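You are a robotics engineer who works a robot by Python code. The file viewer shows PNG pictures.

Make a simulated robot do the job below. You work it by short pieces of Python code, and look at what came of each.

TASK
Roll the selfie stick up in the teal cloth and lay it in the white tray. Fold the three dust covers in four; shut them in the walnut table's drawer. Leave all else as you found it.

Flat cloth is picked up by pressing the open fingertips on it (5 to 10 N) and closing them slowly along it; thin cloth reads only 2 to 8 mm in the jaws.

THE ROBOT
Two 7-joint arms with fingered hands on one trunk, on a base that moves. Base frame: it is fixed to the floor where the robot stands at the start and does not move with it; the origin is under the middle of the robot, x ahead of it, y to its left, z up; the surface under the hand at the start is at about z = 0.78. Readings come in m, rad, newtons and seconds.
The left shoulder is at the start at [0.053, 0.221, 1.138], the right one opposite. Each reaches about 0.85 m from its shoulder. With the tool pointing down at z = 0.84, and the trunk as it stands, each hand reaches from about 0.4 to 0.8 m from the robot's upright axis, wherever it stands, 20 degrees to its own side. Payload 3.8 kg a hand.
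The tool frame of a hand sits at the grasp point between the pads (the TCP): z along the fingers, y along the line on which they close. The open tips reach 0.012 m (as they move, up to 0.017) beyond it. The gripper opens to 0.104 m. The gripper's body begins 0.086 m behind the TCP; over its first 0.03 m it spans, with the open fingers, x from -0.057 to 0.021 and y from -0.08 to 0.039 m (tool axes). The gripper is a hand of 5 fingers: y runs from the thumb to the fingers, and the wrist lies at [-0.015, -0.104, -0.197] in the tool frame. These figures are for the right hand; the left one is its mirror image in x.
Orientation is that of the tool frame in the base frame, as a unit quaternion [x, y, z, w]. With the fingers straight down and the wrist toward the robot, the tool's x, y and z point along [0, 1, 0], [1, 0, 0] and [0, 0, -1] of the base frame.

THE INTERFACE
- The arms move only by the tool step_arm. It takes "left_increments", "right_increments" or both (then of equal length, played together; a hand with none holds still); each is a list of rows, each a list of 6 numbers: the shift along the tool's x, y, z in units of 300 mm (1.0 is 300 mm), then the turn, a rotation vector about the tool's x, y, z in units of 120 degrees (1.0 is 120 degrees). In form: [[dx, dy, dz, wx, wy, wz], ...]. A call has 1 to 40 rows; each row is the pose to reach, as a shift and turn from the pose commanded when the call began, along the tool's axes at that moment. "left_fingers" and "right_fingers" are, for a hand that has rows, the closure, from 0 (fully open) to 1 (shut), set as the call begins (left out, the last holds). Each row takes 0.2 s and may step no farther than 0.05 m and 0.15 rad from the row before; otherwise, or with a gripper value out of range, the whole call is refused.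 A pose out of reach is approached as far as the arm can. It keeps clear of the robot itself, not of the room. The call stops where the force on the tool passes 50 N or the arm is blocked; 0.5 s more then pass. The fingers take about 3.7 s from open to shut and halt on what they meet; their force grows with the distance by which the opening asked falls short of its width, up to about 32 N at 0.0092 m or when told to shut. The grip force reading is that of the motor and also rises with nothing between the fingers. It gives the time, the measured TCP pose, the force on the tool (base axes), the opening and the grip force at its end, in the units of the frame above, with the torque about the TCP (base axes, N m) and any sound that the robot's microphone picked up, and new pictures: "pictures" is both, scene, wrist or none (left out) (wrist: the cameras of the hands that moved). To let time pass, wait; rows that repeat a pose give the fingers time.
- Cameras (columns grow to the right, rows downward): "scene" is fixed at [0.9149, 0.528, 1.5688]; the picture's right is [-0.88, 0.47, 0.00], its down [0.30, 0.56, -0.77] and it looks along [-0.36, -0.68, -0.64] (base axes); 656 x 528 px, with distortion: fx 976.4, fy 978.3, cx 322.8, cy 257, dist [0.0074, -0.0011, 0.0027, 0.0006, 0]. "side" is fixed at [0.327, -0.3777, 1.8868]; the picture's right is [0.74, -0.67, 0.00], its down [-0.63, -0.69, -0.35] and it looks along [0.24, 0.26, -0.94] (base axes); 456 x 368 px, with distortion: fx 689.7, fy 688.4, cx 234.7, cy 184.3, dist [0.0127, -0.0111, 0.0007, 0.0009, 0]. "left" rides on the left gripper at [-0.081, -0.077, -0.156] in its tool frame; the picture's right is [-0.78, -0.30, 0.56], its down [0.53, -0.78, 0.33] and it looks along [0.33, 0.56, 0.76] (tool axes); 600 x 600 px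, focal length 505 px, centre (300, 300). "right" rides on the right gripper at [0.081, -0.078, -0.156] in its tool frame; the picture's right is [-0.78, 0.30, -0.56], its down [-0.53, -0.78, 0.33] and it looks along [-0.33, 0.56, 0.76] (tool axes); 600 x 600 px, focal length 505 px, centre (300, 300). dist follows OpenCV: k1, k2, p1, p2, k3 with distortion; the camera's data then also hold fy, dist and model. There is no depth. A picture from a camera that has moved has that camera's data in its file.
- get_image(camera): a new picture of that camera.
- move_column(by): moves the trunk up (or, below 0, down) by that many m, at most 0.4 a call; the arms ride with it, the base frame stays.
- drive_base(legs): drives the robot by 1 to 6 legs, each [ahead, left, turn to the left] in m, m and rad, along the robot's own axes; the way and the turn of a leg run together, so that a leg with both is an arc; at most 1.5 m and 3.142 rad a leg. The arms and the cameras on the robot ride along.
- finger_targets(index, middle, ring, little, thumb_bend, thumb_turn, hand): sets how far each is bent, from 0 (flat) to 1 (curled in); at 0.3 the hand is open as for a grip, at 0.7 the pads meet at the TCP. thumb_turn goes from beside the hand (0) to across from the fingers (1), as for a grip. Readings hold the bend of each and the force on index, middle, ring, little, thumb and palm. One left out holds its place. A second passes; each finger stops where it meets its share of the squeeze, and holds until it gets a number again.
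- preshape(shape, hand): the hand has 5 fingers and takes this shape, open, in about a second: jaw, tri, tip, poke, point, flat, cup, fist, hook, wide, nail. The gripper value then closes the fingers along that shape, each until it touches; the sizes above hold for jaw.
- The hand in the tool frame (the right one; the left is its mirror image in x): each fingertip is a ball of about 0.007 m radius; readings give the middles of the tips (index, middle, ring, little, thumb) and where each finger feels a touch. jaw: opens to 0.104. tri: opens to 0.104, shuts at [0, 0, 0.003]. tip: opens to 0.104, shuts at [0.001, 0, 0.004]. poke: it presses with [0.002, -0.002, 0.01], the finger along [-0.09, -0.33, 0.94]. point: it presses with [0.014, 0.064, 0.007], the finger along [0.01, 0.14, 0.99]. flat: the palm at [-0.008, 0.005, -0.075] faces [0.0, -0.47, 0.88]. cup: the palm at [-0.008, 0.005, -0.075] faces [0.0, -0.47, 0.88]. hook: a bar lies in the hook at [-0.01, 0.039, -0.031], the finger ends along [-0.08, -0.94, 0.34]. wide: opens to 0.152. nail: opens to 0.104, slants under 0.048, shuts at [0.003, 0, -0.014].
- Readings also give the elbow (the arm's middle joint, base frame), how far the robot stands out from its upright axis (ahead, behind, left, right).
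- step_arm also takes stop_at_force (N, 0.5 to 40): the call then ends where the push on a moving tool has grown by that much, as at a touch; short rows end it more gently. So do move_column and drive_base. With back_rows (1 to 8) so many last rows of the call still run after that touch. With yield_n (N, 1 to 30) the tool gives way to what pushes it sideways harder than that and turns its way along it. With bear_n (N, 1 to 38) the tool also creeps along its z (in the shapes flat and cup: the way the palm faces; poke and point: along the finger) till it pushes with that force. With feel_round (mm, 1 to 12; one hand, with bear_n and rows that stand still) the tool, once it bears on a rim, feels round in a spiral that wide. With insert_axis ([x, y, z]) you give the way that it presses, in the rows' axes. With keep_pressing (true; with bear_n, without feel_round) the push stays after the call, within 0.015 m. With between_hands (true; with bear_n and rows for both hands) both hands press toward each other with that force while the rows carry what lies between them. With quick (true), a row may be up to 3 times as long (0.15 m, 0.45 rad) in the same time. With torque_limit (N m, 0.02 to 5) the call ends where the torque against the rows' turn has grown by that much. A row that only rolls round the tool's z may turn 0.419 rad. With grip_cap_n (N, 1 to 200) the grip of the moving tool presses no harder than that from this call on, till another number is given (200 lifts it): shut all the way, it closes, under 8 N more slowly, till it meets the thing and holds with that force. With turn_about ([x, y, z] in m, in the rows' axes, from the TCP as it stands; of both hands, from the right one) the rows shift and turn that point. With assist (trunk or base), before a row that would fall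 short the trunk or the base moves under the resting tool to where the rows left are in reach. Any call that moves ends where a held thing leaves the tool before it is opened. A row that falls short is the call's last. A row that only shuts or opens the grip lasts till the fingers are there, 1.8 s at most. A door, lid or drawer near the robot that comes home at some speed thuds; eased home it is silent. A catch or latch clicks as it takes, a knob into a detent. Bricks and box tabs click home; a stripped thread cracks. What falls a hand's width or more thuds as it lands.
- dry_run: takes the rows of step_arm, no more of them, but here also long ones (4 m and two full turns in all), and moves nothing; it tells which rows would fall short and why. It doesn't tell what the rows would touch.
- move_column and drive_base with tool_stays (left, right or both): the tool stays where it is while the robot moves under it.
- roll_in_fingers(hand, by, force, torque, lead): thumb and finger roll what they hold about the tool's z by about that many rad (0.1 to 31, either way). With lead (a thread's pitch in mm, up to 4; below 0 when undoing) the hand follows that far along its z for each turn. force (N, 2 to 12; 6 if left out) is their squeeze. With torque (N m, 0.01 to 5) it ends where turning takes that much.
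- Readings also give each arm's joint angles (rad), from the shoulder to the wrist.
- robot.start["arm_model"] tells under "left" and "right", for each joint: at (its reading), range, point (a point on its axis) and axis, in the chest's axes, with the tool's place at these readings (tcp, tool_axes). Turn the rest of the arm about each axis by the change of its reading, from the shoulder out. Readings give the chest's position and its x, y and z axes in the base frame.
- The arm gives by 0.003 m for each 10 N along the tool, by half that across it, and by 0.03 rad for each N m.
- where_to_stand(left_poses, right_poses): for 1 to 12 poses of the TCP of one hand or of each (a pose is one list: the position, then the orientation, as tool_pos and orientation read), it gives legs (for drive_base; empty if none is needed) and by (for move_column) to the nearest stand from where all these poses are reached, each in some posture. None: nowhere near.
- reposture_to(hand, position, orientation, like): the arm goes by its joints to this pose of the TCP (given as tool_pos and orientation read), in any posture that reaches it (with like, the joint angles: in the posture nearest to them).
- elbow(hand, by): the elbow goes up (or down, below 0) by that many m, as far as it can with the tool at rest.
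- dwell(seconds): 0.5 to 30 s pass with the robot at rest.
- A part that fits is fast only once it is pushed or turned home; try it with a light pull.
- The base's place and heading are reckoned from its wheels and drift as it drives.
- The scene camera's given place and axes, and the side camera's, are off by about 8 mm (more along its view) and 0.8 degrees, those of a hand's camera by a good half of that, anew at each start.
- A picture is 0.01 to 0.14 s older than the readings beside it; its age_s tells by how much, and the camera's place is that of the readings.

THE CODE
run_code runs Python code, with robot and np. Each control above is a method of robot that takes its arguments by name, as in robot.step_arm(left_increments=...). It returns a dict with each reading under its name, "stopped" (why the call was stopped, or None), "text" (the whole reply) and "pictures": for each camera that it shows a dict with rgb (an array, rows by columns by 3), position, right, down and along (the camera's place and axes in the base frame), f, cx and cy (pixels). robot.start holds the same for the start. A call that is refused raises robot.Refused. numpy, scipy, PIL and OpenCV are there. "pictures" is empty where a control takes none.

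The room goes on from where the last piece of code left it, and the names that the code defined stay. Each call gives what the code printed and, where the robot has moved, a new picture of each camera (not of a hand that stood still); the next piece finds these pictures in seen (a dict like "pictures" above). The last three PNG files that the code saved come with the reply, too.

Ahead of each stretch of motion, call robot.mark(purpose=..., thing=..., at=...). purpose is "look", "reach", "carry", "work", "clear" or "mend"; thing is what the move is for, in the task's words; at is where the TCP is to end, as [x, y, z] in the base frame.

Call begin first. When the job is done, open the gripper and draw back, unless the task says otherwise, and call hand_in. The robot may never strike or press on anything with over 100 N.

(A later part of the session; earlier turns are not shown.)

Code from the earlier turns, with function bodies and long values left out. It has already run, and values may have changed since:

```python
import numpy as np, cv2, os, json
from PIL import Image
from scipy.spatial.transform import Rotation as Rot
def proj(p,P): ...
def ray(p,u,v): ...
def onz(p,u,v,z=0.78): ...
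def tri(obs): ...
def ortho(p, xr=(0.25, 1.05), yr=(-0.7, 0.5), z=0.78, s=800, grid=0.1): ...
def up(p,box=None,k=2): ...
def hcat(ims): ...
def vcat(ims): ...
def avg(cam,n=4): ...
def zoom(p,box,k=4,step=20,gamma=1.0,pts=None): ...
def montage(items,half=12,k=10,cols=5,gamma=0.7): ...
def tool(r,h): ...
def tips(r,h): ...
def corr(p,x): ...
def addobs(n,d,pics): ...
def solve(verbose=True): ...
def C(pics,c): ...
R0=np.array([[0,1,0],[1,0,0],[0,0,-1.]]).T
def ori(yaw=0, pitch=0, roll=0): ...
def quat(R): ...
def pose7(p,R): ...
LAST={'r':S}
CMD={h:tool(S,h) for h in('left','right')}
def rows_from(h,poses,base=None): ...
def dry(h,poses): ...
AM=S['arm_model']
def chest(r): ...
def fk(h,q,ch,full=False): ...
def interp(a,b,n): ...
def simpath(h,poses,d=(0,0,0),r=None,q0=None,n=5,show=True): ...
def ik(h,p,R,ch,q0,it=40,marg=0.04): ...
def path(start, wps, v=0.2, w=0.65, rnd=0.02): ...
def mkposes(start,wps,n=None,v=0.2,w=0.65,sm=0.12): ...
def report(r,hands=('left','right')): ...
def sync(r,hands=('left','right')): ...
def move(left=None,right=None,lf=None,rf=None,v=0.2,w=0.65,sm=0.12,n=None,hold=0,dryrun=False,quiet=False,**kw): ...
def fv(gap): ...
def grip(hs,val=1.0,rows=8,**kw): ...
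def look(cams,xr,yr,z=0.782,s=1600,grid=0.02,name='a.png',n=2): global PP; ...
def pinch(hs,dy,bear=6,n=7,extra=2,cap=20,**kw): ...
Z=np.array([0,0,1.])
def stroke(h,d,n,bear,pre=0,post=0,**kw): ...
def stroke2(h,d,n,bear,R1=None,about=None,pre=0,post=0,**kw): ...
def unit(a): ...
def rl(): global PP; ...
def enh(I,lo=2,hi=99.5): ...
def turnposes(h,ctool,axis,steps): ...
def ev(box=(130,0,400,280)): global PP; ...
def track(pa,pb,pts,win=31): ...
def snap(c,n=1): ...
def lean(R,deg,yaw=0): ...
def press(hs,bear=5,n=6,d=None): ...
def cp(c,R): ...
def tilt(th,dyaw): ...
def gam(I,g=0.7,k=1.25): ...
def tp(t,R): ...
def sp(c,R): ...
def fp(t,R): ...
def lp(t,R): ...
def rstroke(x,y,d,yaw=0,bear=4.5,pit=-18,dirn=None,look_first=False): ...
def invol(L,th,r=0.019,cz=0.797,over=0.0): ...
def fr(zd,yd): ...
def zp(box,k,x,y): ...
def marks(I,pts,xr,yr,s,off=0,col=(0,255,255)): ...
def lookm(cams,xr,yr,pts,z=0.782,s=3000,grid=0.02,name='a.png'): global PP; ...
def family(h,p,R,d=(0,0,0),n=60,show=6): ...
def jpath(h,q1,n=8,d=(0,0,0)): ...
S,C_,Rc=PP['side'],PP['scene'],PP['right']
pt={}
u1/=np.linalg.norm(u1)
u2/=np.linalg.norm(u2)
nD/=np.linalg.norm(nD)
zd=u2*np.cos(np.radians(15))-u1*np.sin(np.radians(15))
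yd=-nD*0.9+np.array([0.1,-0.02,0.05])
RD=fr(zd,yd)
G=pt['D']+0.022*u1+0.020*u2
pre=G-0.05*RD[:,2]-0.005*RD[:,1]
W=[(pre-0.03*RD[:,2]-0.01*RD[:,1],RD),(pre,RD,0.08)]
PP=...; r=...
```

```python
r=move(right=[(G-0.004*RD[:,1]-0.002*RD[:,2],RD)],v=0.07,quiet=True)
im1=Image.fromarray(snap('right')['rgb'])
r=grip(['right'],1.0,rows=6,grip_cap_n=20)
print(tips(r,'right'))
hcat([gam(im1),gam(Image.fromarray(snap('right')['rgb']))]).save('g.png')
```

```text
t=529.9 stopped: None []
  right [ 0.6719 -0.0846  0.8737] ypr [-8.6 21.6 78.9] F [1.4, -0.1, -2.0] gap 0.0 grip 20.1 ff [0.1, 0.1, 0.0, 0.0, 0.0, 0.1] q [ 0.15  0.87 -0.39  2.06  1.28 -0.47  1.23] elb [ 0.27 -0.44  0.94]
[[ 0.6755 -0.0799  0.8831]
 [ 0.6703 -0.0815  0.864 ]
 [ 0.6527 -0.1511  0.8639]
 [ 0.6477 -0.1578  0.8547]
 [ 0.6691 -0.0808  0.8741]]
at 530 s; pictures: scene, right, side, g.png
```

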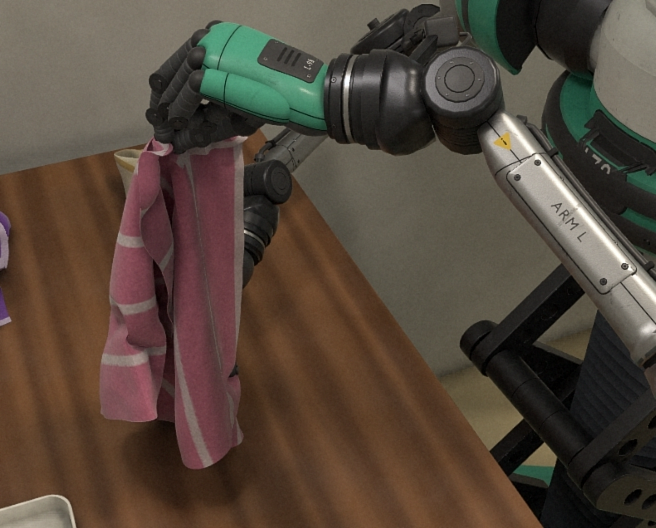

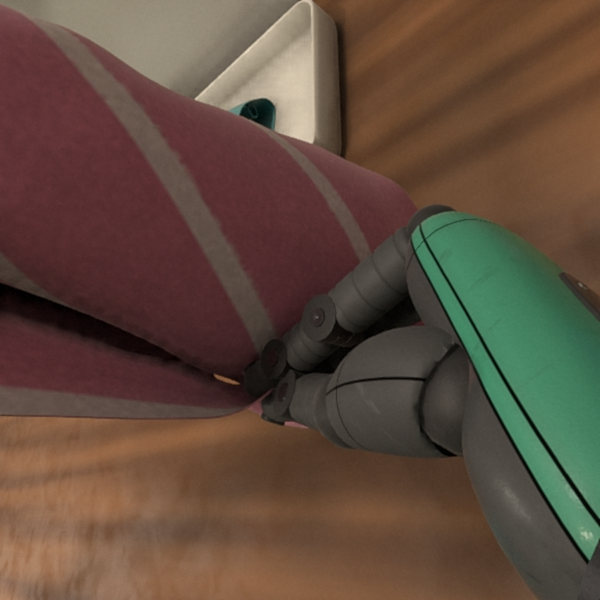

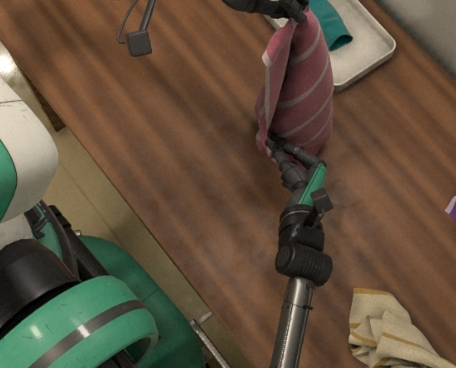

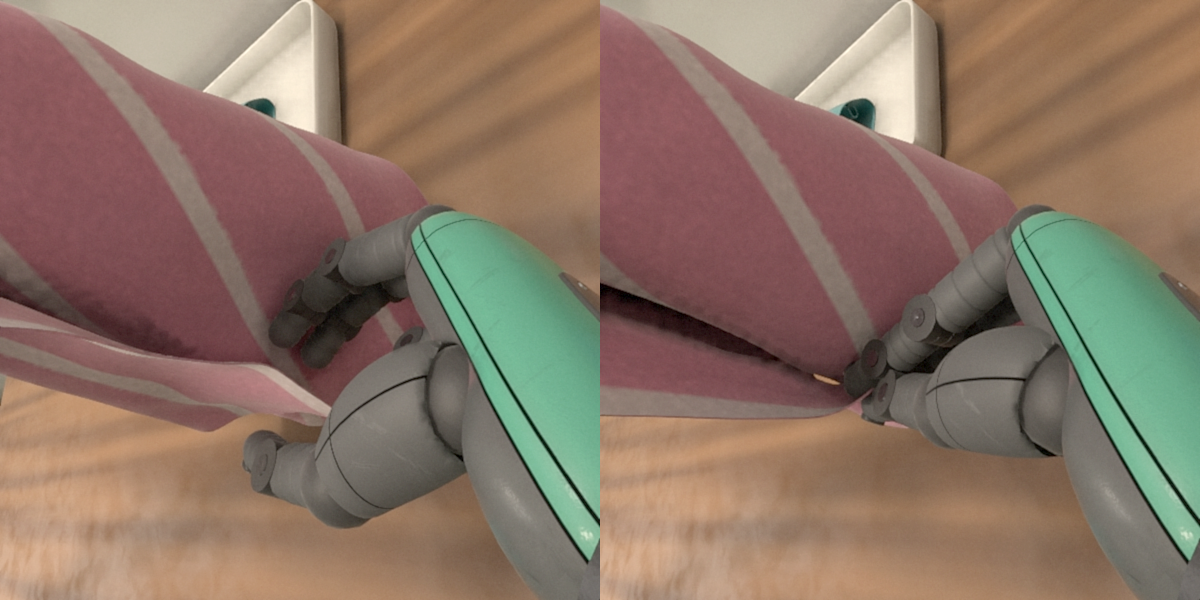

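```python
from scipy.spatial.transform import Slerp
def slerp(Ra,Rb,t): return Slerp([0,1],Rot.from_matrix(np.stack([Ra,Rb])))(t).as_matrix()
def swing(midF,dF,RlF,RrF,n=5):
    pl,Rl=CMD['left'];pr,Rr=CMD['right']; m0=(pl+pr)/2; d0=pl-pr; L0=np.linalg.norm(d0); dF=np.asarray(dF,float); LF=np.linalg.norm(dF)
    a=d0/L0;b=dF/LF; om=np.arccos(np.clip(a@b,-1,1)); WL=[];WR_=[]
    for t in np.linspace(0,1,n+1)[1:]:
        u=(np.sin((1-t)*om)*a+np.sin(t*om)*b)/np.sin(om) if om>1e-3 else b
        d=u*(L0+(LF-L0)*t); m=m0+(np.asarray(midF)-m0)*t
        WL.append((m+d/2,slerp(Rl,RlF,t))); WR_.append((m-d/2,slerp(Rr,RrF,t)))
    return WL,WR_
WL,WR2=swing((0.71,-0.03,1.10),(0,0.30,0),ori(-20,-40),ori(10,-40))
r=move(left=WL,right=WR2,dryrun=True)
if 'every row is in reach' in r['text']:
    robot.mark(purpose="work",thing="pink dust cover",at=[0.71,-0.18,1.10])
    r=move(left=WL,right=WR2,v=0.15,w=0.6,hold=2)
```

```text
15 rows; every row is in reach
left 
t=533.9 stopped: None []
  left [0.7114 0.1201 1.0967] ypr [-19.9 -39.8  -0.1] F [0.2, -0.7, -0.1] gap 0.0 grip 19.8 ff [0.1, 0.1, 0.1, 0.0, 0.1, 0.0] q [ 1.38  1.24 -1.05  2.42  0.54 -0.92  1.11] elb [0.37 0.49 1.11]
  right [ 0.7105 -0.1799  1.1   ] ypr [ 10.1 -40.1  -0.1] F [1.3, 0.4, -0.1] gap 0.0 grip 20.0 ff [0.0, 0.0, 0.0, 0.1, 0.0, 0.0] q [ 0.75  1.11 -0.38  2.46  0.5  -1.13  0.91] elb [ 0.35 -0.48  1.04]
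at 534 s; pictures: scene, right, left, side
```

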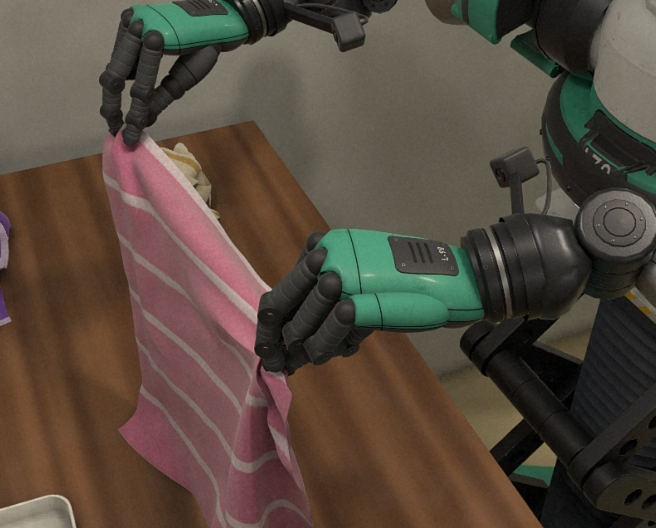

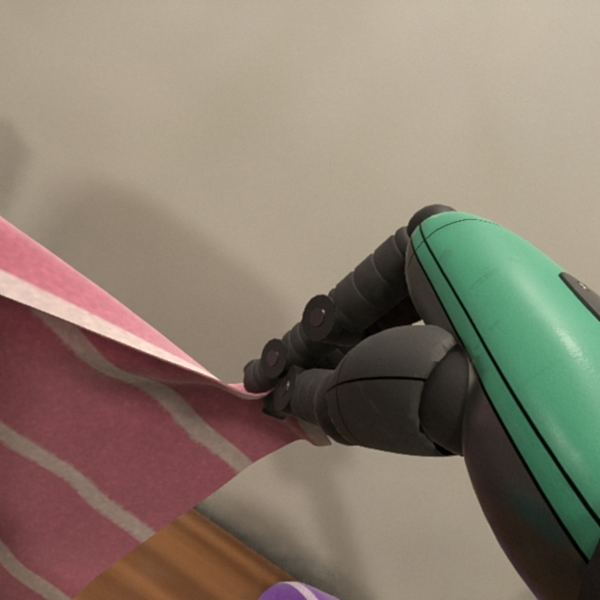

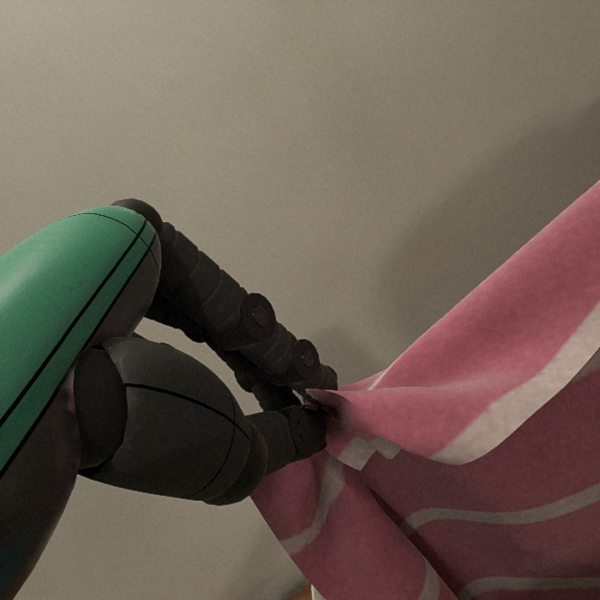

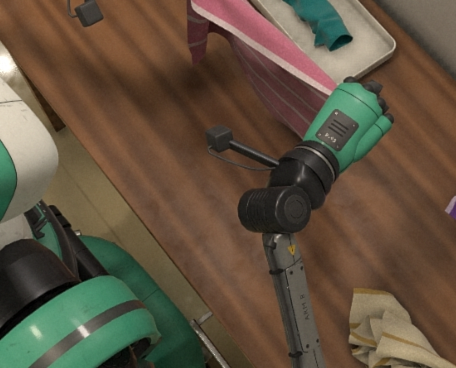

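```python
M=np.diag([1,-1,1.])
def mirror(R): 
    return fr(M@R[:,2],M@R[:,1])
RDL=fr((0.12,-0.93,-0.35),(0.97,0.15,-0.1)); print(RDL.round(2))
WL,WR2=swing((0.715,-0.075,1.085),(-0.03,0.11,-0.27),RDL,ori(30,-45))
print(WL[-1][0],WR2[-1][0])
r=move(left=WL,right=WR2,dryrun=True)
simpath('left',WL); simpath('right',WR2)
```

```text
[[-0.15  0.98  0.12]
 [ 0.33  0.16 -0.93]
 [-0.93 -0.1  -0.35]]
[ 0.7  -0.02  0.95] [ 0.73 -0.13  1.22]
13 rows; every row is in reach
left 
   left [0.707 0.106 1.062] err 0.000 0.00 (max 0.000 0.00) q [ 1.27  1.24 -1.05  2.4   0.55 -0.85  1.32] elbow [0.37 0.49 1.1 ] wrist [0.53 0.21 1.15]
   left [0.705 0.084 1.027] err 0.000 0.00 (max 0.000 0.00) q [ 1.16  1.2  -1.04  2.36  0.53 -0.78  1.53] elbow [0.37 0.48 1.08] wrist [0.54 0.21 1.12]
   left [0.702 0.055 0.995] err 0.000 0.00 (max 0.000 0.00) q [ 1.03  1.11 -1.02  2.3   0.5  -0.71  1.71] elbow [0.38 0.47 1.05] wrist [0.55 0.19 1.09]
   left [0.701 0.02  0.969] err 0.000 0.00 (max 0.000 0.00) q [ 0.88  0.99 -0.97  2.23  0.49 -0.65  1.85] elbow [0.38 0.45 1.01] wrist [0.56 0.18 1.05]
   left [ 0.7  -0.02  0.95] err 0.000 0.00 (max 0.000 0.00) q [ 0.72  0.81 -0.88  2.14  0.5  -0.61  1.91] elbow [0.38 0.42 0.97] wrist [0.57 0.15 1.02]
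   right [ 0.715 -0.184  1.132] err 0.000 0.00 (max 0.000 0.00) q [ 0.82  1.16 -0.33  2.41  0.68 -1.05  0.83] elbow [ 0.35 -0.49  1.06] wrist [ 0.52 -0.25  1.21]
   right [ 0.719 -0.18   1.161] err 0.000 0.00 (max 0.000 0.00) q [ 0.92  1.15 -0.34  2.35  0.81 -1.01  0.73] elbow [ 0.36 -0.48  1.06] wrist [ 0.52 -0.26  1.24]
   right [ 0.724 -0.169  1.187] err 0.000 0.00 (max 0.000 0.00) q [ 1.03  1.1  -0.37  2.28  0.91 -1.    0.64] elbow [ 0.37 -0.48  1.07] wrist [ 0.53 -0.26  1.26]
   right [ 0.727 -0.152  1.207] err 0.000 0.00 (max 0.000 0.00) q [ 1.12  1.04 -0.41  2.23  0.98 -1.    0.57] elbow [ 0.39 -0.47  1.07] wrist [ 0.54 -0.26  1.28]
   right [ 0.73 -0.13  1.22] err 0.000 0.00 (max 0.000 0.00) q [ 1.19  0.98 -0.46  2.18  1.02 -0.98  0.51] elbow [ 0.41 -0.46  1.07] wrist [ 0.55 -0.25  1.29]
at 536 s; pictures: scene, side
```

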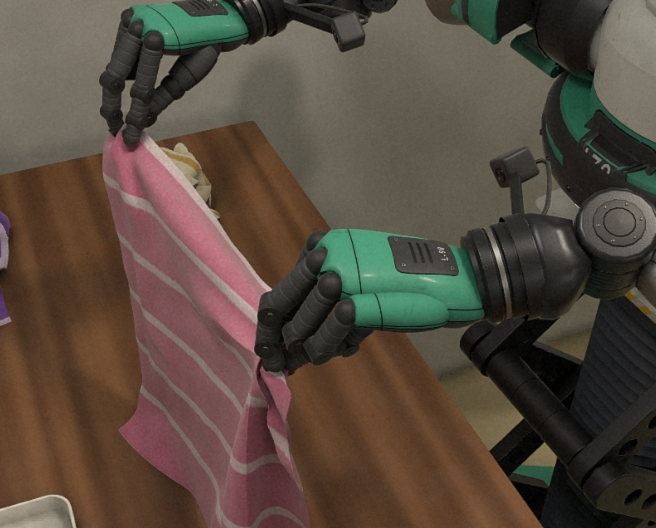

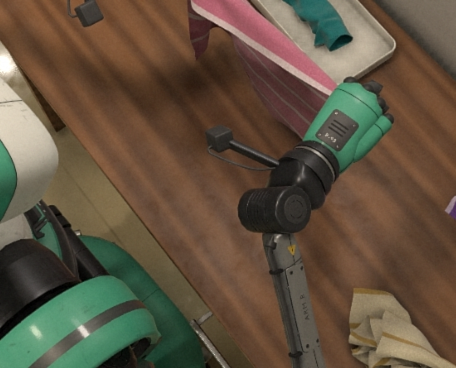

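```python
robot.mark(purpose="mend",thing="pink dust cover",at=[0.69,-0.03,0.88])
r=move(left=WL,right=WR2,v=0.16,w=0.65,quiet=True)
r=grip(['left'],fv(0.04),rows=5)
r=move(left=[(np.array([0.688,0.04,0.925]),RDL)],v=0.1,hold=5)
PP={c:snap(c,3 if c in('side','scene') else 1) for c in ['side','scene','left']}
```

```text
t=541.1 stopped: None []
  left [ 0.7013 -0.0196  0.9463] ypr [  9.4   5.7 -69.3] F [0.0, 0.0, 0.1] gap 0.0409 grip 0.0 ff [0.1, 0.0, 0.0, 0.0, 0.1, 0.0] q [ 0.88  0.88 -1.06  2.13  0.42 -0.55  2.1 ] elb [0.4  0.43 0.99]
t=543.6 stopped: None []
  left [0.6888 0.0395 0.9217] ypr [  9.3   5.7 -69.4] F [0.1, -0.2, 0.0] gap 0.0409 grip 0.1 ff [0.1, 0.0, 0.0, 0.0, 0.0, 0.1] q [ 0.77  1.09 -1.03  2.16  0.45 -0.37  2.08] elb [0.36 0.47 1.02]
at 544 s; pictures: scene, right, left, side
```

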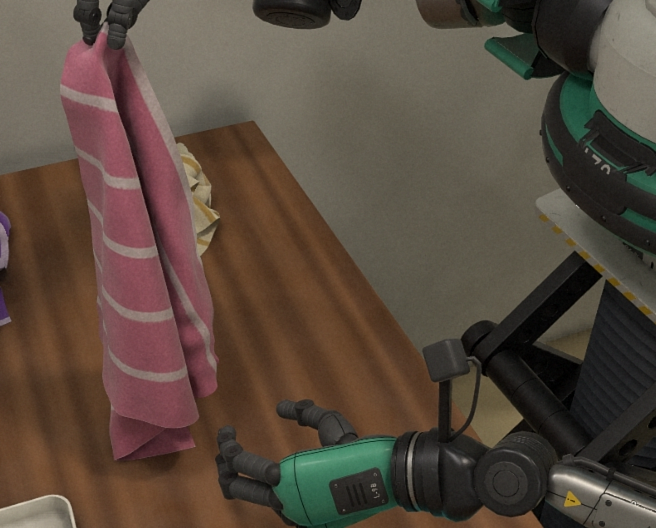

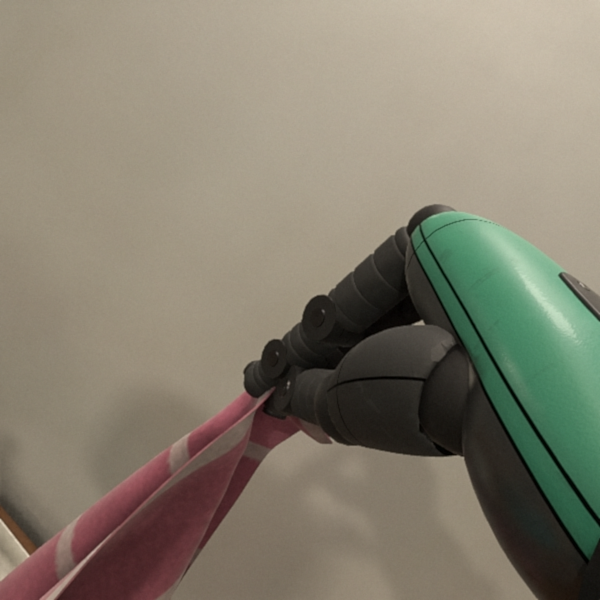

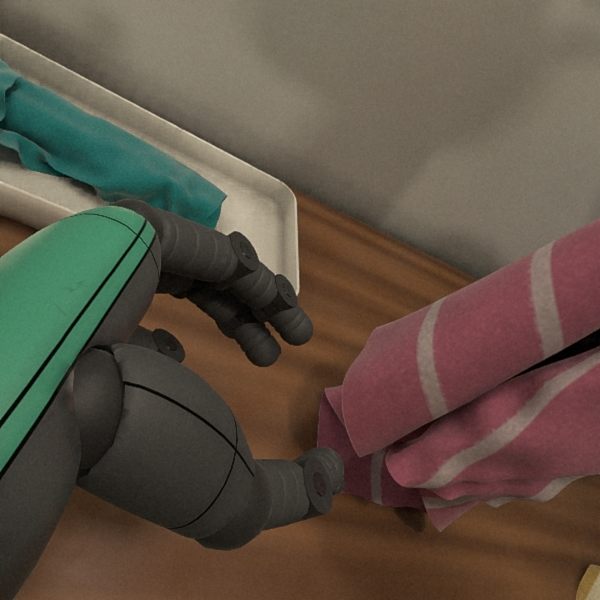

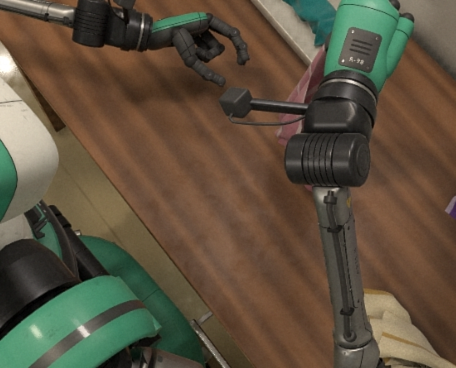

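```python
PP={c:snap(c,3 if c in('side','scene') else 1) for c in ['side','scene','left']}
hcat([zoom(PP['scene'],(50,20,240,470),k=2.4,step=20,gamma=0.75),zoom(PP['left'],(300,220,600,550),k=3.2,step=20,gamma=0.7)]).save('g.png')
zoom(PP['side'],(265,40,345,160),k=7,step=10,gamma=0.7).save('h.png')
```

```text
at 544 s; pictures: g.png, h.png
```

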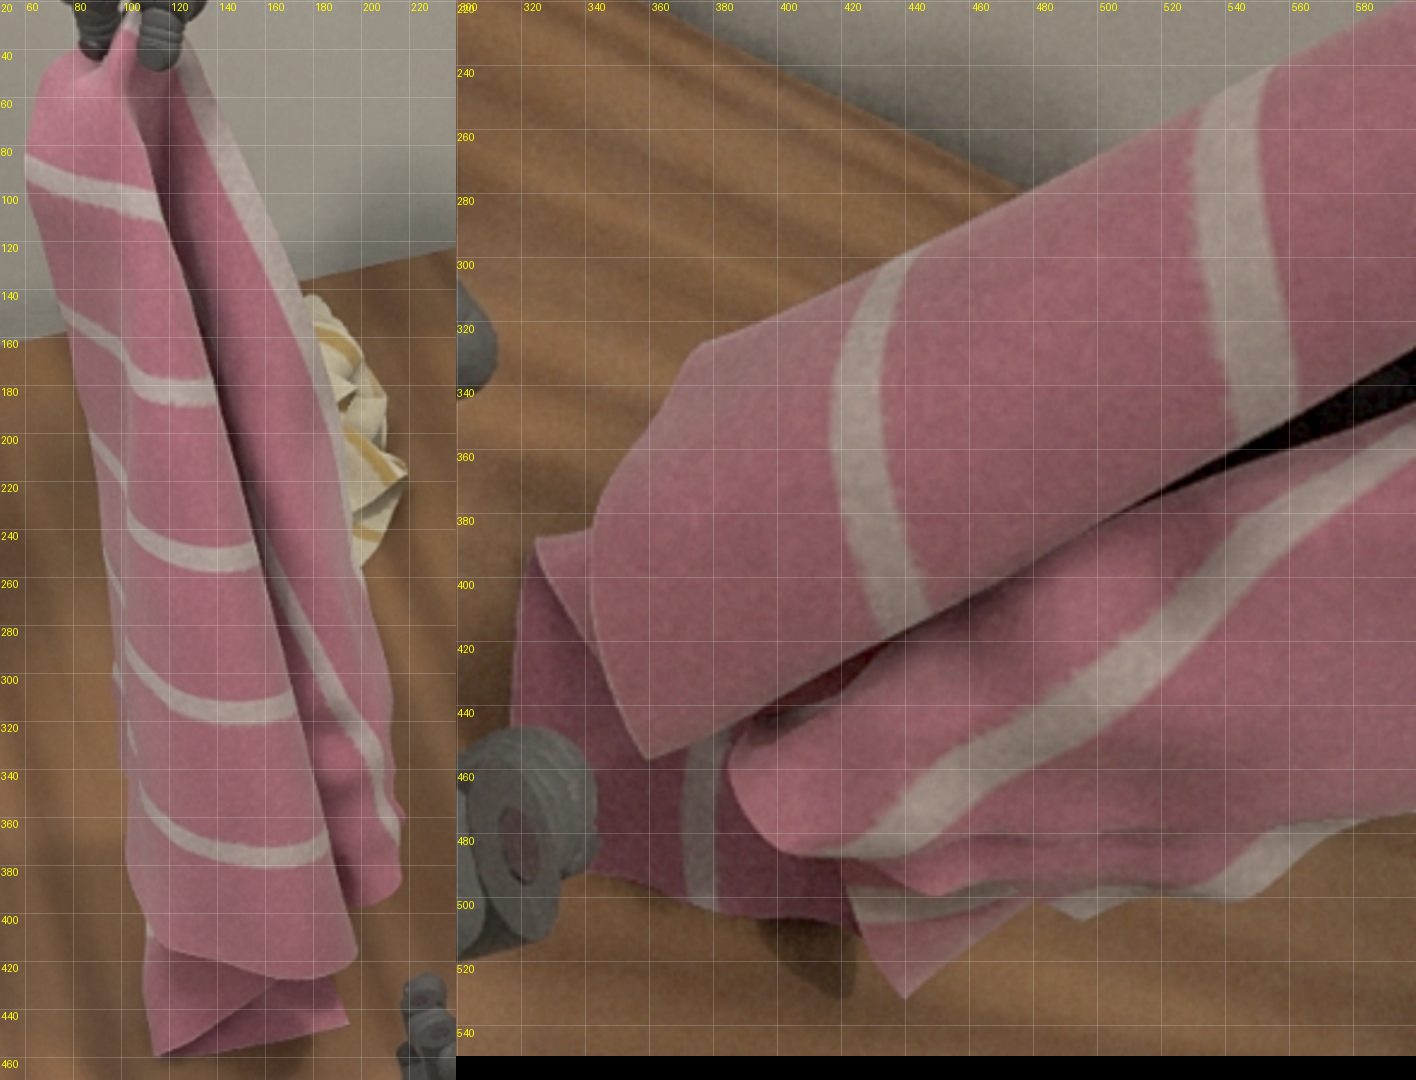

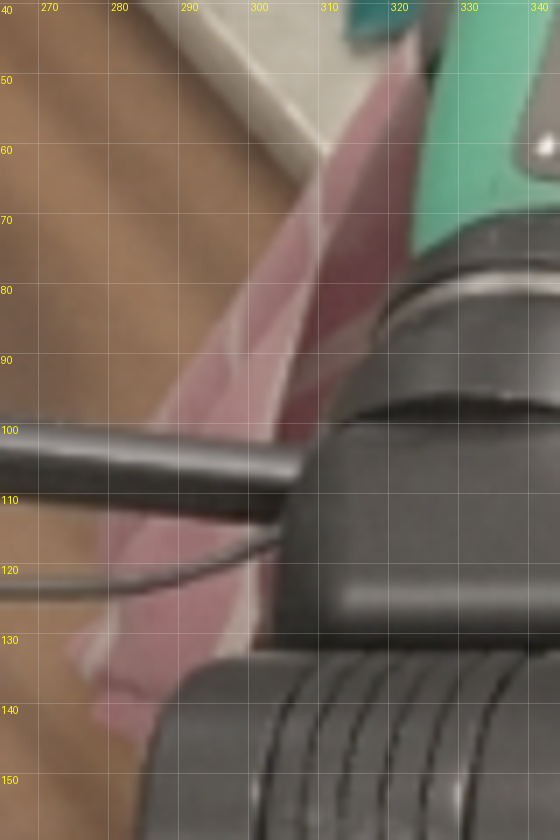

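```python
S,C_,Lc=PP['side'],PP['scene'],PP['left']
print('fold bottom',tri([(C_,198,417),(Lc,360,456)]))
print('lobe2 bottom',tri([(C_,205,396),(Lc,390,475)]))
print('s1 end',tri([(C_,216,372),(Lc,415,487),(S,277.5,137)]))
print('B',tri([(C_,195,446),(Lc,322,488)]), tri([(C_,114,459),(Lc,325,388)]))
print('C?',tri([(C_,103,380),(Lc,376,327)]),tri([(C_,115,414),(Lc,343,384)]))
for z in (0.84,0.87,0.90,0.93):
    P=onz(Lc,495,507,z); print('A',z,P.round(3),proj(S,P).round(0),proj(C_,P).round(0),np.linalg.norm(P-CMD['right'][0]).round(3))
for z in (0.82,0.84,0.87,0.90,0.93):
    P=onz(Lc,440,532,z); print('tip',z,P.round(3),proj(S,P).round(0),proj(C_,P).round(0),np.linalg.norm(P-CMD['right'][0]).round(3))
for yw,pt_ in [(-20,-30),(-50,-20),(-70,-10),(-80,0)]:
    print(yw,pt_,dry('right',[(np.array([0.70,-0.16,1.22]),ori(yw,pt_))]).split('\n')[0][:200])
    simpath('right',[(np.array([0.70,-0.16,1.22]),ori(yw,pt_))],n=12)
```

```text
fold bottom (array([ 0.7104, -0.0643,  0.834 ]), [0.7244546651518493, 1.0089058063822245])
lobe2 bottom (array([ 0.6972, -0.0776,  0.8433]), [1.2330049623046904, 1.8987422187230572])
s1 end (array([ 0.6849, -0.0778,  0.8656]), [5.063121893374788, 9.451293976631517, 1.4742615997824964])
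B (array([ 0.7111, -0.0808,  0.7724]), [0.9387674312738962, 1.202969054493603]) (array([ 0.7902, -0.0962,  0.7763]), [2.983833393622114, 3.527197672220992])
C? (array([ 0.7883, -0.0869,  0.875 ]), [21.194837117690774, 29.255295006612346]) (array([ 0.779 , -0.1011,  0.813 ]), [16.99995374557764, 21.912161303179264])
A 0.84 [ 0.685 -0.172  0.84 ] [316. 184.] [182. 334.] 0.385
A 0.87 [ 0.675 -0.129  0.87 ] [294. 163.] [205. 337.] 0.354
A 0.9 [ 0.664 -0.085  0.9  ] [271. 140.] [231. 340.] 0.33
A 0.93 [ 0.654 -0.042  0.93 ] [248. 116.] [259. 343.] 0.313
tip 0.82 [ 0.673 -0.134  0.82 ] [293. 177.] [208. 367.] 0.404
tip 0.84 [ 0.667 -0.111  0.84 ] [281. 165.] [220. 367.] 0.386
tip 0.87 [ 0.659 -0.076  0.87 ] [264. 146.] [241. 366.] 0.361
tip 0.9 [ 0.651 -0.041  0.9  ] [246. 126.] [263. 366.] 0.341
tip 0.93 [ 0.643 -0.006  0.93 ] [227. 105.] [287. 366.] 0.327
-20 -30 every row is in reach
   right [ 0.7  -0.16  1.22] err 0.000 0.00 (max 0.000 0.00) q [ 2.03  0.79 -1.22  2.13  0.83 -1.92  1.34] elbow [ 0.46 -0.41  1.22] wrist [ 0.52 -0.11  1.34]
-50 -20 every row is in reach
   right [ 0.7  -0.16  1.22] err 0.000 0.00 (max 0.000 0.00) q [ 2.63  0.47 -1.92  1.75  1.42 -1.93  1.81] elbow [ 0.42 -0.33  1.35] wrist [ 0.58 -0.04  1.37]
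-70 -10 every row is in reach
   right [ 0.7  -0.16  1.22] err 0.000 0.00 (max 0.000 0.00) q [ 2.72  0.28 -2.13  1.45  1.77 -1.96  1.95] elbow [ 0.42 -0.28  1.37] wrist [ 0.64 -0.04  1.4 ]
-80 0 every row is in reach
   right [ 0.7  -0.16  1.22] err 0.000 0.00 (max 0.000 0.00) q [ 2.72  0.25 -2.2   1.31  1.97 -1.97  2.02] elbow [ 0.42 -0.27  1.37] wrist [ 0.67 -0.06  1.42]
at 544 s; pictures: scene, side
```

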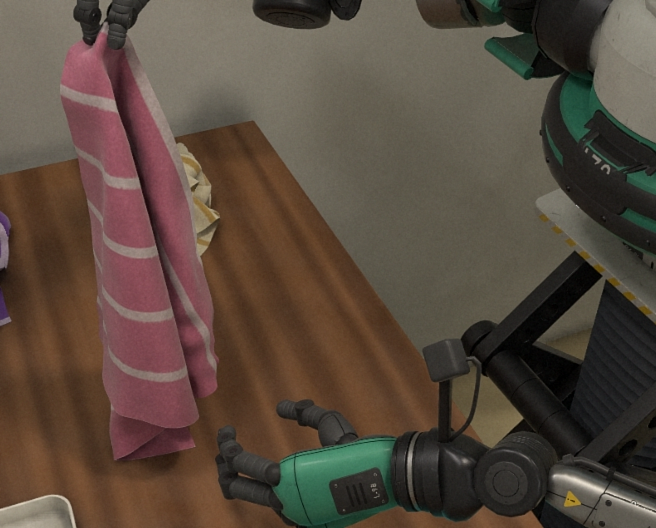

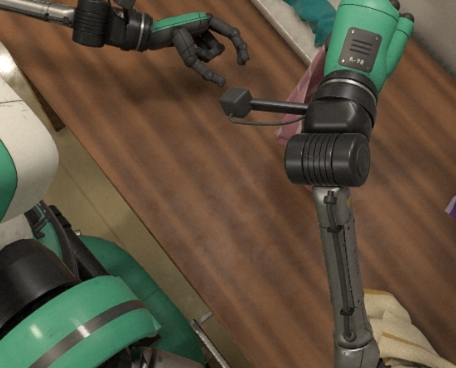

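```python
def hs(az,tilt,side):  # handshake: fingers at azimuth az, tilted down; thumb inward
    z=unit(az)*np.cos(np.radians(tilt))-Z*np.sin(np.radians(tilt))
    return fr(z,unit(az+90*side))
def follow(h,poses,d=(0,0,0),n=10,q0=None):
    r=LAST['r']; cp,cR=chest(r); ch=(cp+np.array(d),cR); q=np.array(r[h+'_joint angles'] if q0 is None else q0); cur=fk(h,q,ch); rg=np.array(AM[h]['range']); me=0
    for P in poses:
        for p,R in interp(cur,P,n):
            q,e,a,pts=ik(h,p,R,ch,q,it=25); me=max(me,e+a/4)
        cur=P
    return q,me,np.min(np.minimum(q-rg[:,0],rg[:,1]-q)),pts
for dz in (0,0.12):
  for (xa,ya) in [(0.76,-0.15),(0.76,-0.02),(0.80,-0.1)]:
    for ps,pi,ln in [(-40,-20,-15),(-60,-10,-25),(-60,0,-40)]:
        q,me,mg,pts=follow('right',[(np.array([xa,ya,1.28]),lean(ori(ps,pi),ln))],d=(0,0,dz))
        print('R',dz,xa,ya,ps,pi,ln,'err%.3f marg%.2f'%(me,mg),q.round(2),pts[3].round(2))
    for az in (-20,0,15):
        q,me,mg,pts=follow('left',[(np.array([xa-0.01,ya+0.05,0.93]),hs(az,20,1))],d=(0,0,dz))
        print('  L',az,'err%.3f marg%.2f'%(me,mg),q.round(2),pts[3].round(2))
```

```text
R 0 0.76 -0.15 -40 -20 -15 err0.000 marg0.06 [ 2.31  0.53 -1.51  1.7   0.86 -1.94  1.59] [ 0.47 -0.34  1.29]
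R 0 0.76 -0.15 -60 -10 -25 err0.000 marg0.07 [ 2.52  0.42 -1.77  1.54  1.17 -1.94  2.  ] [ 0.45 -0.31  1.33]
R 0 0.76 -0.15 -60 0 -40 err0.000 marg0.06 [ 2.32  0.57 -1.52  1.74  0.94 -1.94  2.1 ] [ 0.46 -0.36  1.29]
  L -20 err0.000 marg0.16 [ 0.5  -0.24 -0.92  1.58 -1.07 -1.46  2.47] [0.36 0.13 0.88]
  L 0 err0.000 marg0.04 [ 0.82 -0.36 -1.09  1.18 -0.9  -1.9   2.79] [0.42 0.09 0.94]
  L 15 err0.062 marg0.04 [ 0.85 -0.36 -1.08  1.12 -0.89 -1.97  2.89] [0.43 0.09 0.94]
R 0 0.76 -0.02 -40 -20 -15 err0.000 marg0.07 [ 2.4   0.12 -1.62  1.38  0.99 -1.94  1.72] [ 0.48 -0.23  1.32]
R 0 0.76 -0.02 -60 -10 -25 err0.000 marg0.07 [ 2.53 -0.01 -1.82  1.18  1.31 -1.94  2.05] [ 0.45 -0.19  1.34]
R 0 0.76 -0.02 -60 0 -40 err0.000 marg0.07 [ 2.42  0.16 -1.63  1.44  1.09 -1.94  2.24] [ 0.47 -0.24  1.32]
  L -20 err0.000 marg0.38 [ 0.27 -0.02 -0.69  1.97 -0.99 -1.28  2.27] [0.31 0.19 0.85]
  L 0 err0.000 marg0.20 [ 0.39 -0.2  -0.74  1.7  -1.25 -1.59  2.47] [0.34 0.14 0.87]
  L 15 err0.000 marg0.07 [ 0.53 -0.34 -0.72  1.43 -1.35 -1.81  2.61] [0.37 0.11 0.9 ]
R 0 0.8 -0.1 -40 -20 -15 err0.000 marg0.06 [ 2.17  0.31 -1.39  1.44  0.68 -1.95  1.51] [ 0.5  -0.28  1.27]
R 0 0.8 -0.1 -60 -10 -25 err0.000 marg0.07 [ 2.38  0.21 -1.68  1.26  1.04 -1.94  1.93] [ 0.48 -0.26  1.31]
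R 0 0.8 -0.1 -60 0 -40 err0.000 marg0.06 [ 2.21  0.36 -1.44  1.5   0.8  -1.95  2.04] [ 0.5  -0.3   1.27]
  L -20 err0.000 marg0.24 [ 0.51 -0.17 -0.79  1.62 -1.   -1.35  2.41] [0.37 0.15 0.88]
  L 0 err0.000 marg0.06 [ 0.68 -0.35 -0.83  1.26 -1.13 -1.68  2.65] [0.4  0.1  0.92]
  L 15 err0.019 marg0.04 [ 1.   -0.36 -1.07  0.94 -0.74 -1.97  2.96] [0.46 0.09 0.97]
R 0.12 0.76 -0.15 -40 -20 -15 err0.000 marg0.05 [ 2.09  0.61 -1.57  1.94  0.72 -1.96  1.81] [ 0.49 -0.37  1.35]
R 0.12 0.76 -0.15 -60 -10 -25 err0.000 marg0.07 [ 2.33  0.5  -1.81  1.8   1.07 -1.94  2.26] [ 0.47 -0.34  1.41]
R 0.12 0.76 -0.15 -60 0 -40 err0.000 marg0.06 [ 2.09  0.66 -1.56  1.98  0.79 -1.95  2.3 ] [ 0.48 -0.38  1.35]
  L -20 err0.000 marg0.14 [ 0.36 -0.27 -0.85  1.29 -1.27 -1.25  2.76] [0.33 0.12 0.99]
  L 0 err0.024 marg0.04 [ 0.63 -0.36 -1.03  1.   -1.03 -1.68  2.96] [0.38 0.09 1.03]
  L 15 err0.082 marg0.04 [ 0.7  -0.36 -1.06  1.   -0.92 -1.87  2.96] [0.4  0.09 1.04]
R 0.12 0.76 -0.02 -40 -20 -15 err0.000 marg0.07 [ 2.25  0.17 -1.73  1.62  0.95 -1.94  2.  ] [ 0.5  -0.24  1.4 ]
R 0.12 0.76 -0.02 -60 -10 -25 err0.000 marg0.08 [ 2.36  0.07 -1.85  1.46  1.24 -1.93  2.35] [ 0.49 -0.21  1.43]
R 0.12 0.76 -0.02 -60 0 -40 err0.000 marg0.07 [ 2.25  0.22 -1.72  1.68  1.01 -1.93  2.5 ] [ 0.5  -0.26  1.4 ]
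  L -20 err0.000 marg0.30 [ 0.09 -0.1  -0.57  1.7  -1.25 -0.97  2.55] [0.26 0.17 0.97]
  L 0 err0.000 marg0.19 [ 0.29 -0.21 -0.69  1.43 -1.35 -1.42  2.78] [0.31 0.14 0.98]
  L 15 err0.000 marg0.05 [ 0.47 -0.34 -0.69  1.13 -1.34 -1.69  2.95] [0.36 0.11 1.01]
R 0.12 0.8 -0.1 -40 -20 -15 err0.000 marg0.05 [ 1.97  0.4  -1.48  1.69  0.59 -1.96  1.73] [ 0.52 -0.31  1.33]
R 0.12 0.8 -0.1 -60 -10 -25 err0.000 marg0.07 [ 2.21  0.31 -1.74  1.53  0.98 -1.94  2.19] [ 0.5  -0.28  1.39]
R 0.12 0.8 -0.1 -60 0 -40 err0.000 marg0.07 [ 1.13 -0.16 -0.48  1.74 -0.7  -1.94  1.25] [ 0.5  -0.16  1.12]
  L -20 err0.000 marg0.19 [ 0.37 -0.21 -0.72  1.34 -1.23 -1.12  2.7 ] [0.33 0.14 0.99]
  L 0 err0.004 marg0.04 [ 0.62 -0.36 -0.83  0.95 -1.17 -1.54  2.96] [0.39 0.1  1.03]
  L 15 err0.059 marg0.04 [ 0.72 -0.36 -0.9   0.92 -1.   -1.76  2.96] [0.41 0.1  1.05]
at 544 s; pictures: none, as the robot has not moved
```

```python
r=robot.move_column(by=0.09); LAST['r']=r; sync(r); report(r); print(r['chest position'],np.round(r['chest axes'],3))
WR2=[(np.array([0.765,-0.03,1.305]),lean(ori(-38,-22),-15))]
WL=[(np.array([0.66,0.12,1.0]),hs(-50,20,1)),(np.array([0.665,0.09,0.985]),hs(-18,20,1))]
r=move(left=WL,right=WR2,dryrun=True)
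print(follow('left',WL)[:3],follow('right',WR2)[:3])
```

```text
t=545.6 stopped: None []
  left [0.6891 0.0399 1.0101] ypr [  9.3   5.9 -69.3] F [-0.1, -0.2, 0.2] gap 0.0409 grip 0.0 ff [0.0, 0.1, 0.0, 0.1, 0.0, 0.0] q [ 0.4   0.85 -0.65  2.06  0.81 -0.49  1.51] elb [0.31 0.43 1.05]
  right [ 0.7307 -0.13    1.3083] ypr [ 29.7 -45.    0. ] F [0.8, -0.2, -0.8] gap 0.0 grip 20.6 ff [0.0, 0.0, 0.0, 0.0, 0.0, 0.0] q [ 1.03  0.82 -0.39  2.11  0.95 -1.04  0.4 ] elb [ 0.41 -0.43  1.14]
[0.1838, -0.0001, 1.2364] [[ 0.998 -0.004 -0.06 ]
 [ 0.004  1.     0.   ]
 [ 0.06  -0.     0.998]]
11 rows; every row is in reach
left 
(array([-0.219 , -0.0503, -0.5407,  2.1612, -1.1509, -1.021 ,  2.2676]), np.float64(4.1800722437477014e-05), np.float64(0.3511490785174341)) (array([ 2.0644,  0.1825, -1.5626,  1.4981,  0.7303, -1.9462,  1.7456]), np.float64(0.0001192819472978152), np.float64(0.06094516887999757))
at 546 s; pictures: scene, right, left, side
```

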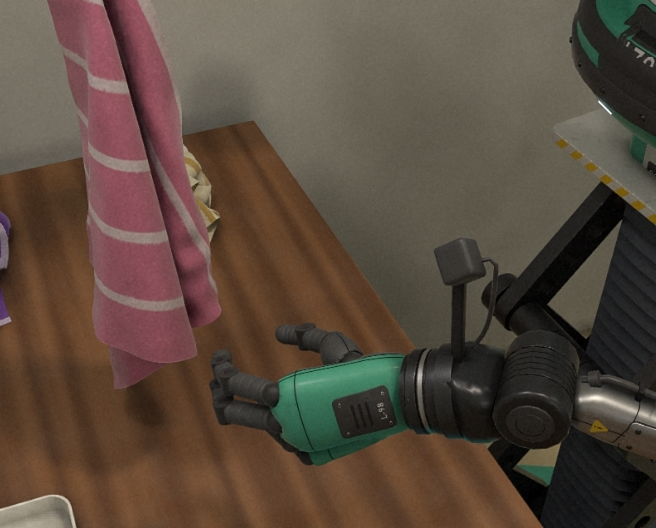

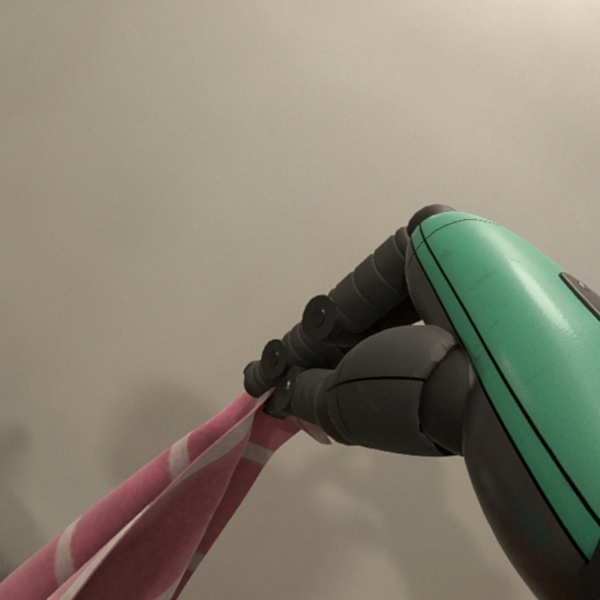

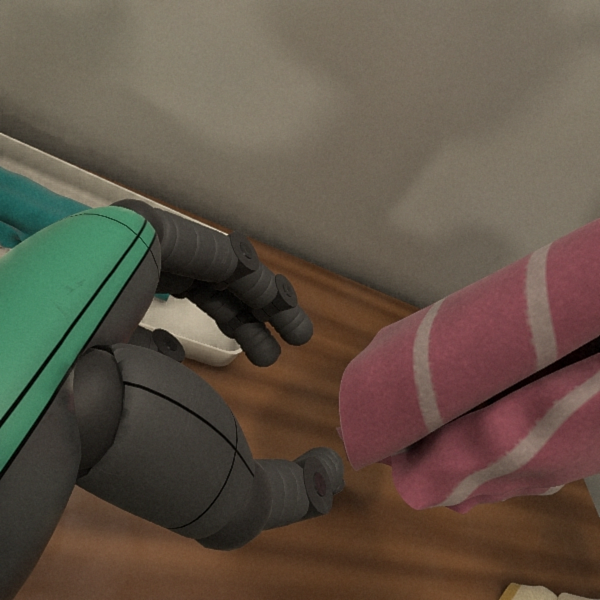

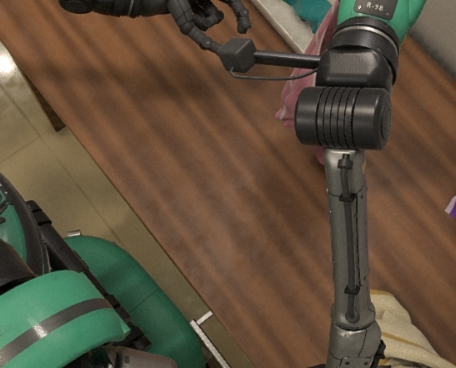

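```python
r=move(left=WL,right=WR2,v=0.12,w=0.5,hold=3)
PP={c:snap(c,1) for c in ['side','scene','left']}
```

```text
t=551.1 stopped: None []
  left [0.6652 0.0905 0.9859] ypr [ 72.2  -0.1 -70.3] F [0.4, -0.2, -0.1] gap 0.0409 grip 0.1 ff [0.0, 0.0, 0.0, 0.0, 0.1, 0.1] q [-0.12  0.09 -0.62  2.16 -1.09 -1.16  2.35] elb [0.19 0.23 0.94]
  right [ 0.7639 -0.0294  1.3063] ypr [-42.9 -33.5  11.3] F [1.3, 0.2, 0.5] gap 0.0 grip 19.9 ff [0.1, 0.0, 0.1, 0.1, 0.1, 0.0] q [ 1.93  0.18 -1.41  1.51  0.55 -2.01  1.64] elb [ 0.5  -0.24  1.33]
at 553 s; pictures: scene, right, left, side
```

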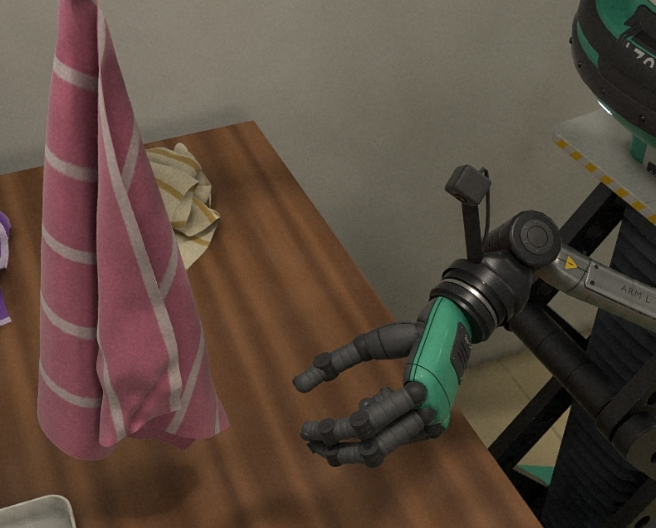

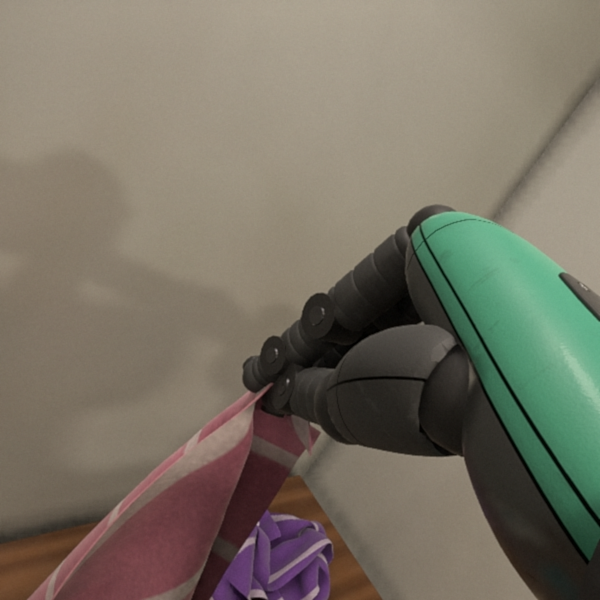

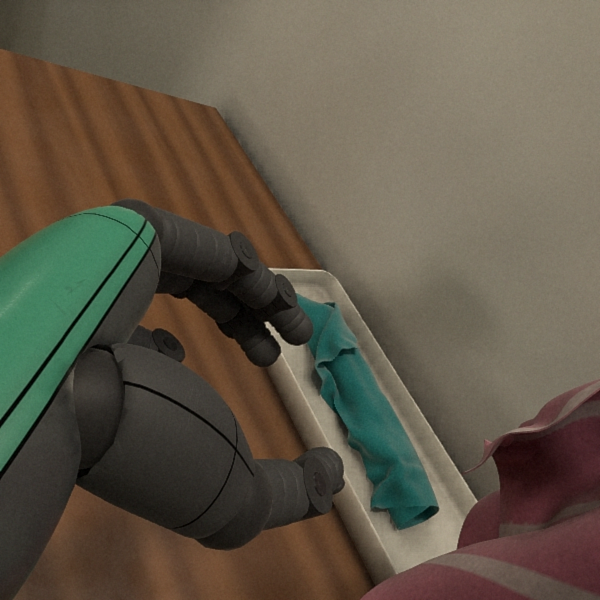

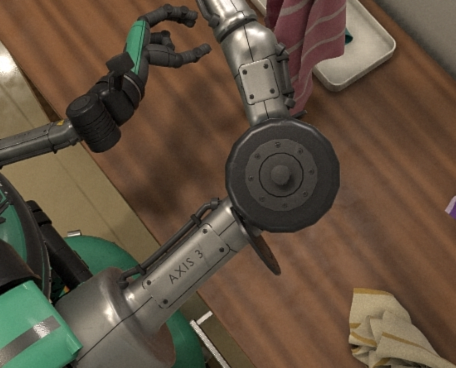

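```python
PP={c:snap(c,1) for c in ['scene','left']}; PP['scene2']=snap('scene',1)
print(np.abs(PP['scene']['rgb'][250:470,30:240].astype(int)-PP['scene2']['rgb'][250:470,30:240]).mean())
hcat([zoom(PP['scene'],(70,260,250,470),k=4.2,step=20,gamma=0.75),zoom(PP['left'],(420,360,600,570),k=4.2,step=20,gamma=0.6)]).save('g.png')
```

```text
1.9905627705627706
at 554 s; pictures: g.png
```

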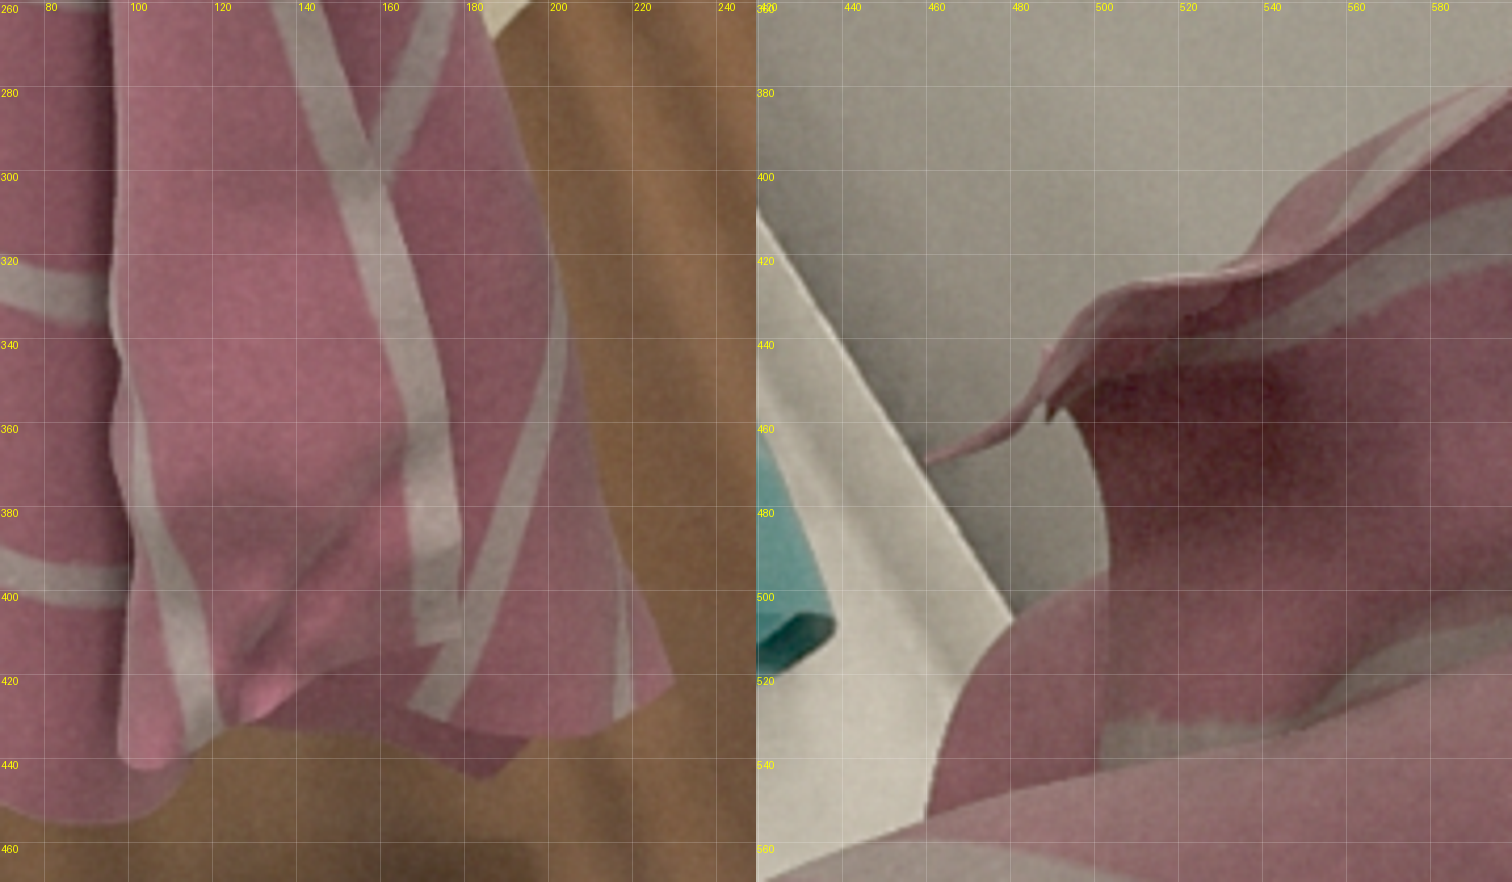

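```python
C_,Lc=PP['scene'],PP['left']
pt={}
for nm,(a,b) in dict(A=((179,411),(460,469)),e1=((175,362),(535,422)),e2=((160,302),(600,383)),bot=((132,428),(489,441)),s1=((120,435),(490,459)),lobe=((230,422),(362,598))).items():
    pt[nm],e=tri([(C_,*a),(Lc,*b)]); print(nm,pt[nm].round(4),np.round(e,1))
print(Lc['position'])
```

```text
A [0.7559 0.0352 0.9667] [3.2 5.5]
e1 [0.7532 0.0341 1.0162] [ 7.2 14.3]
e2 [0.7532 0.0262 1.0571] [23.4 53.8]
bot [0.7947 0.0364 0.9676] [4.  6.1]
s1 [0.8034 0.0281 0.9558] [3.1 4.6]
lobe [0.708  0.0151 0.9104] [0.3 0.7]
[0.5289 0.0545 1.114 ]
at 554 s; pictures: none, as the robot has not moved
```

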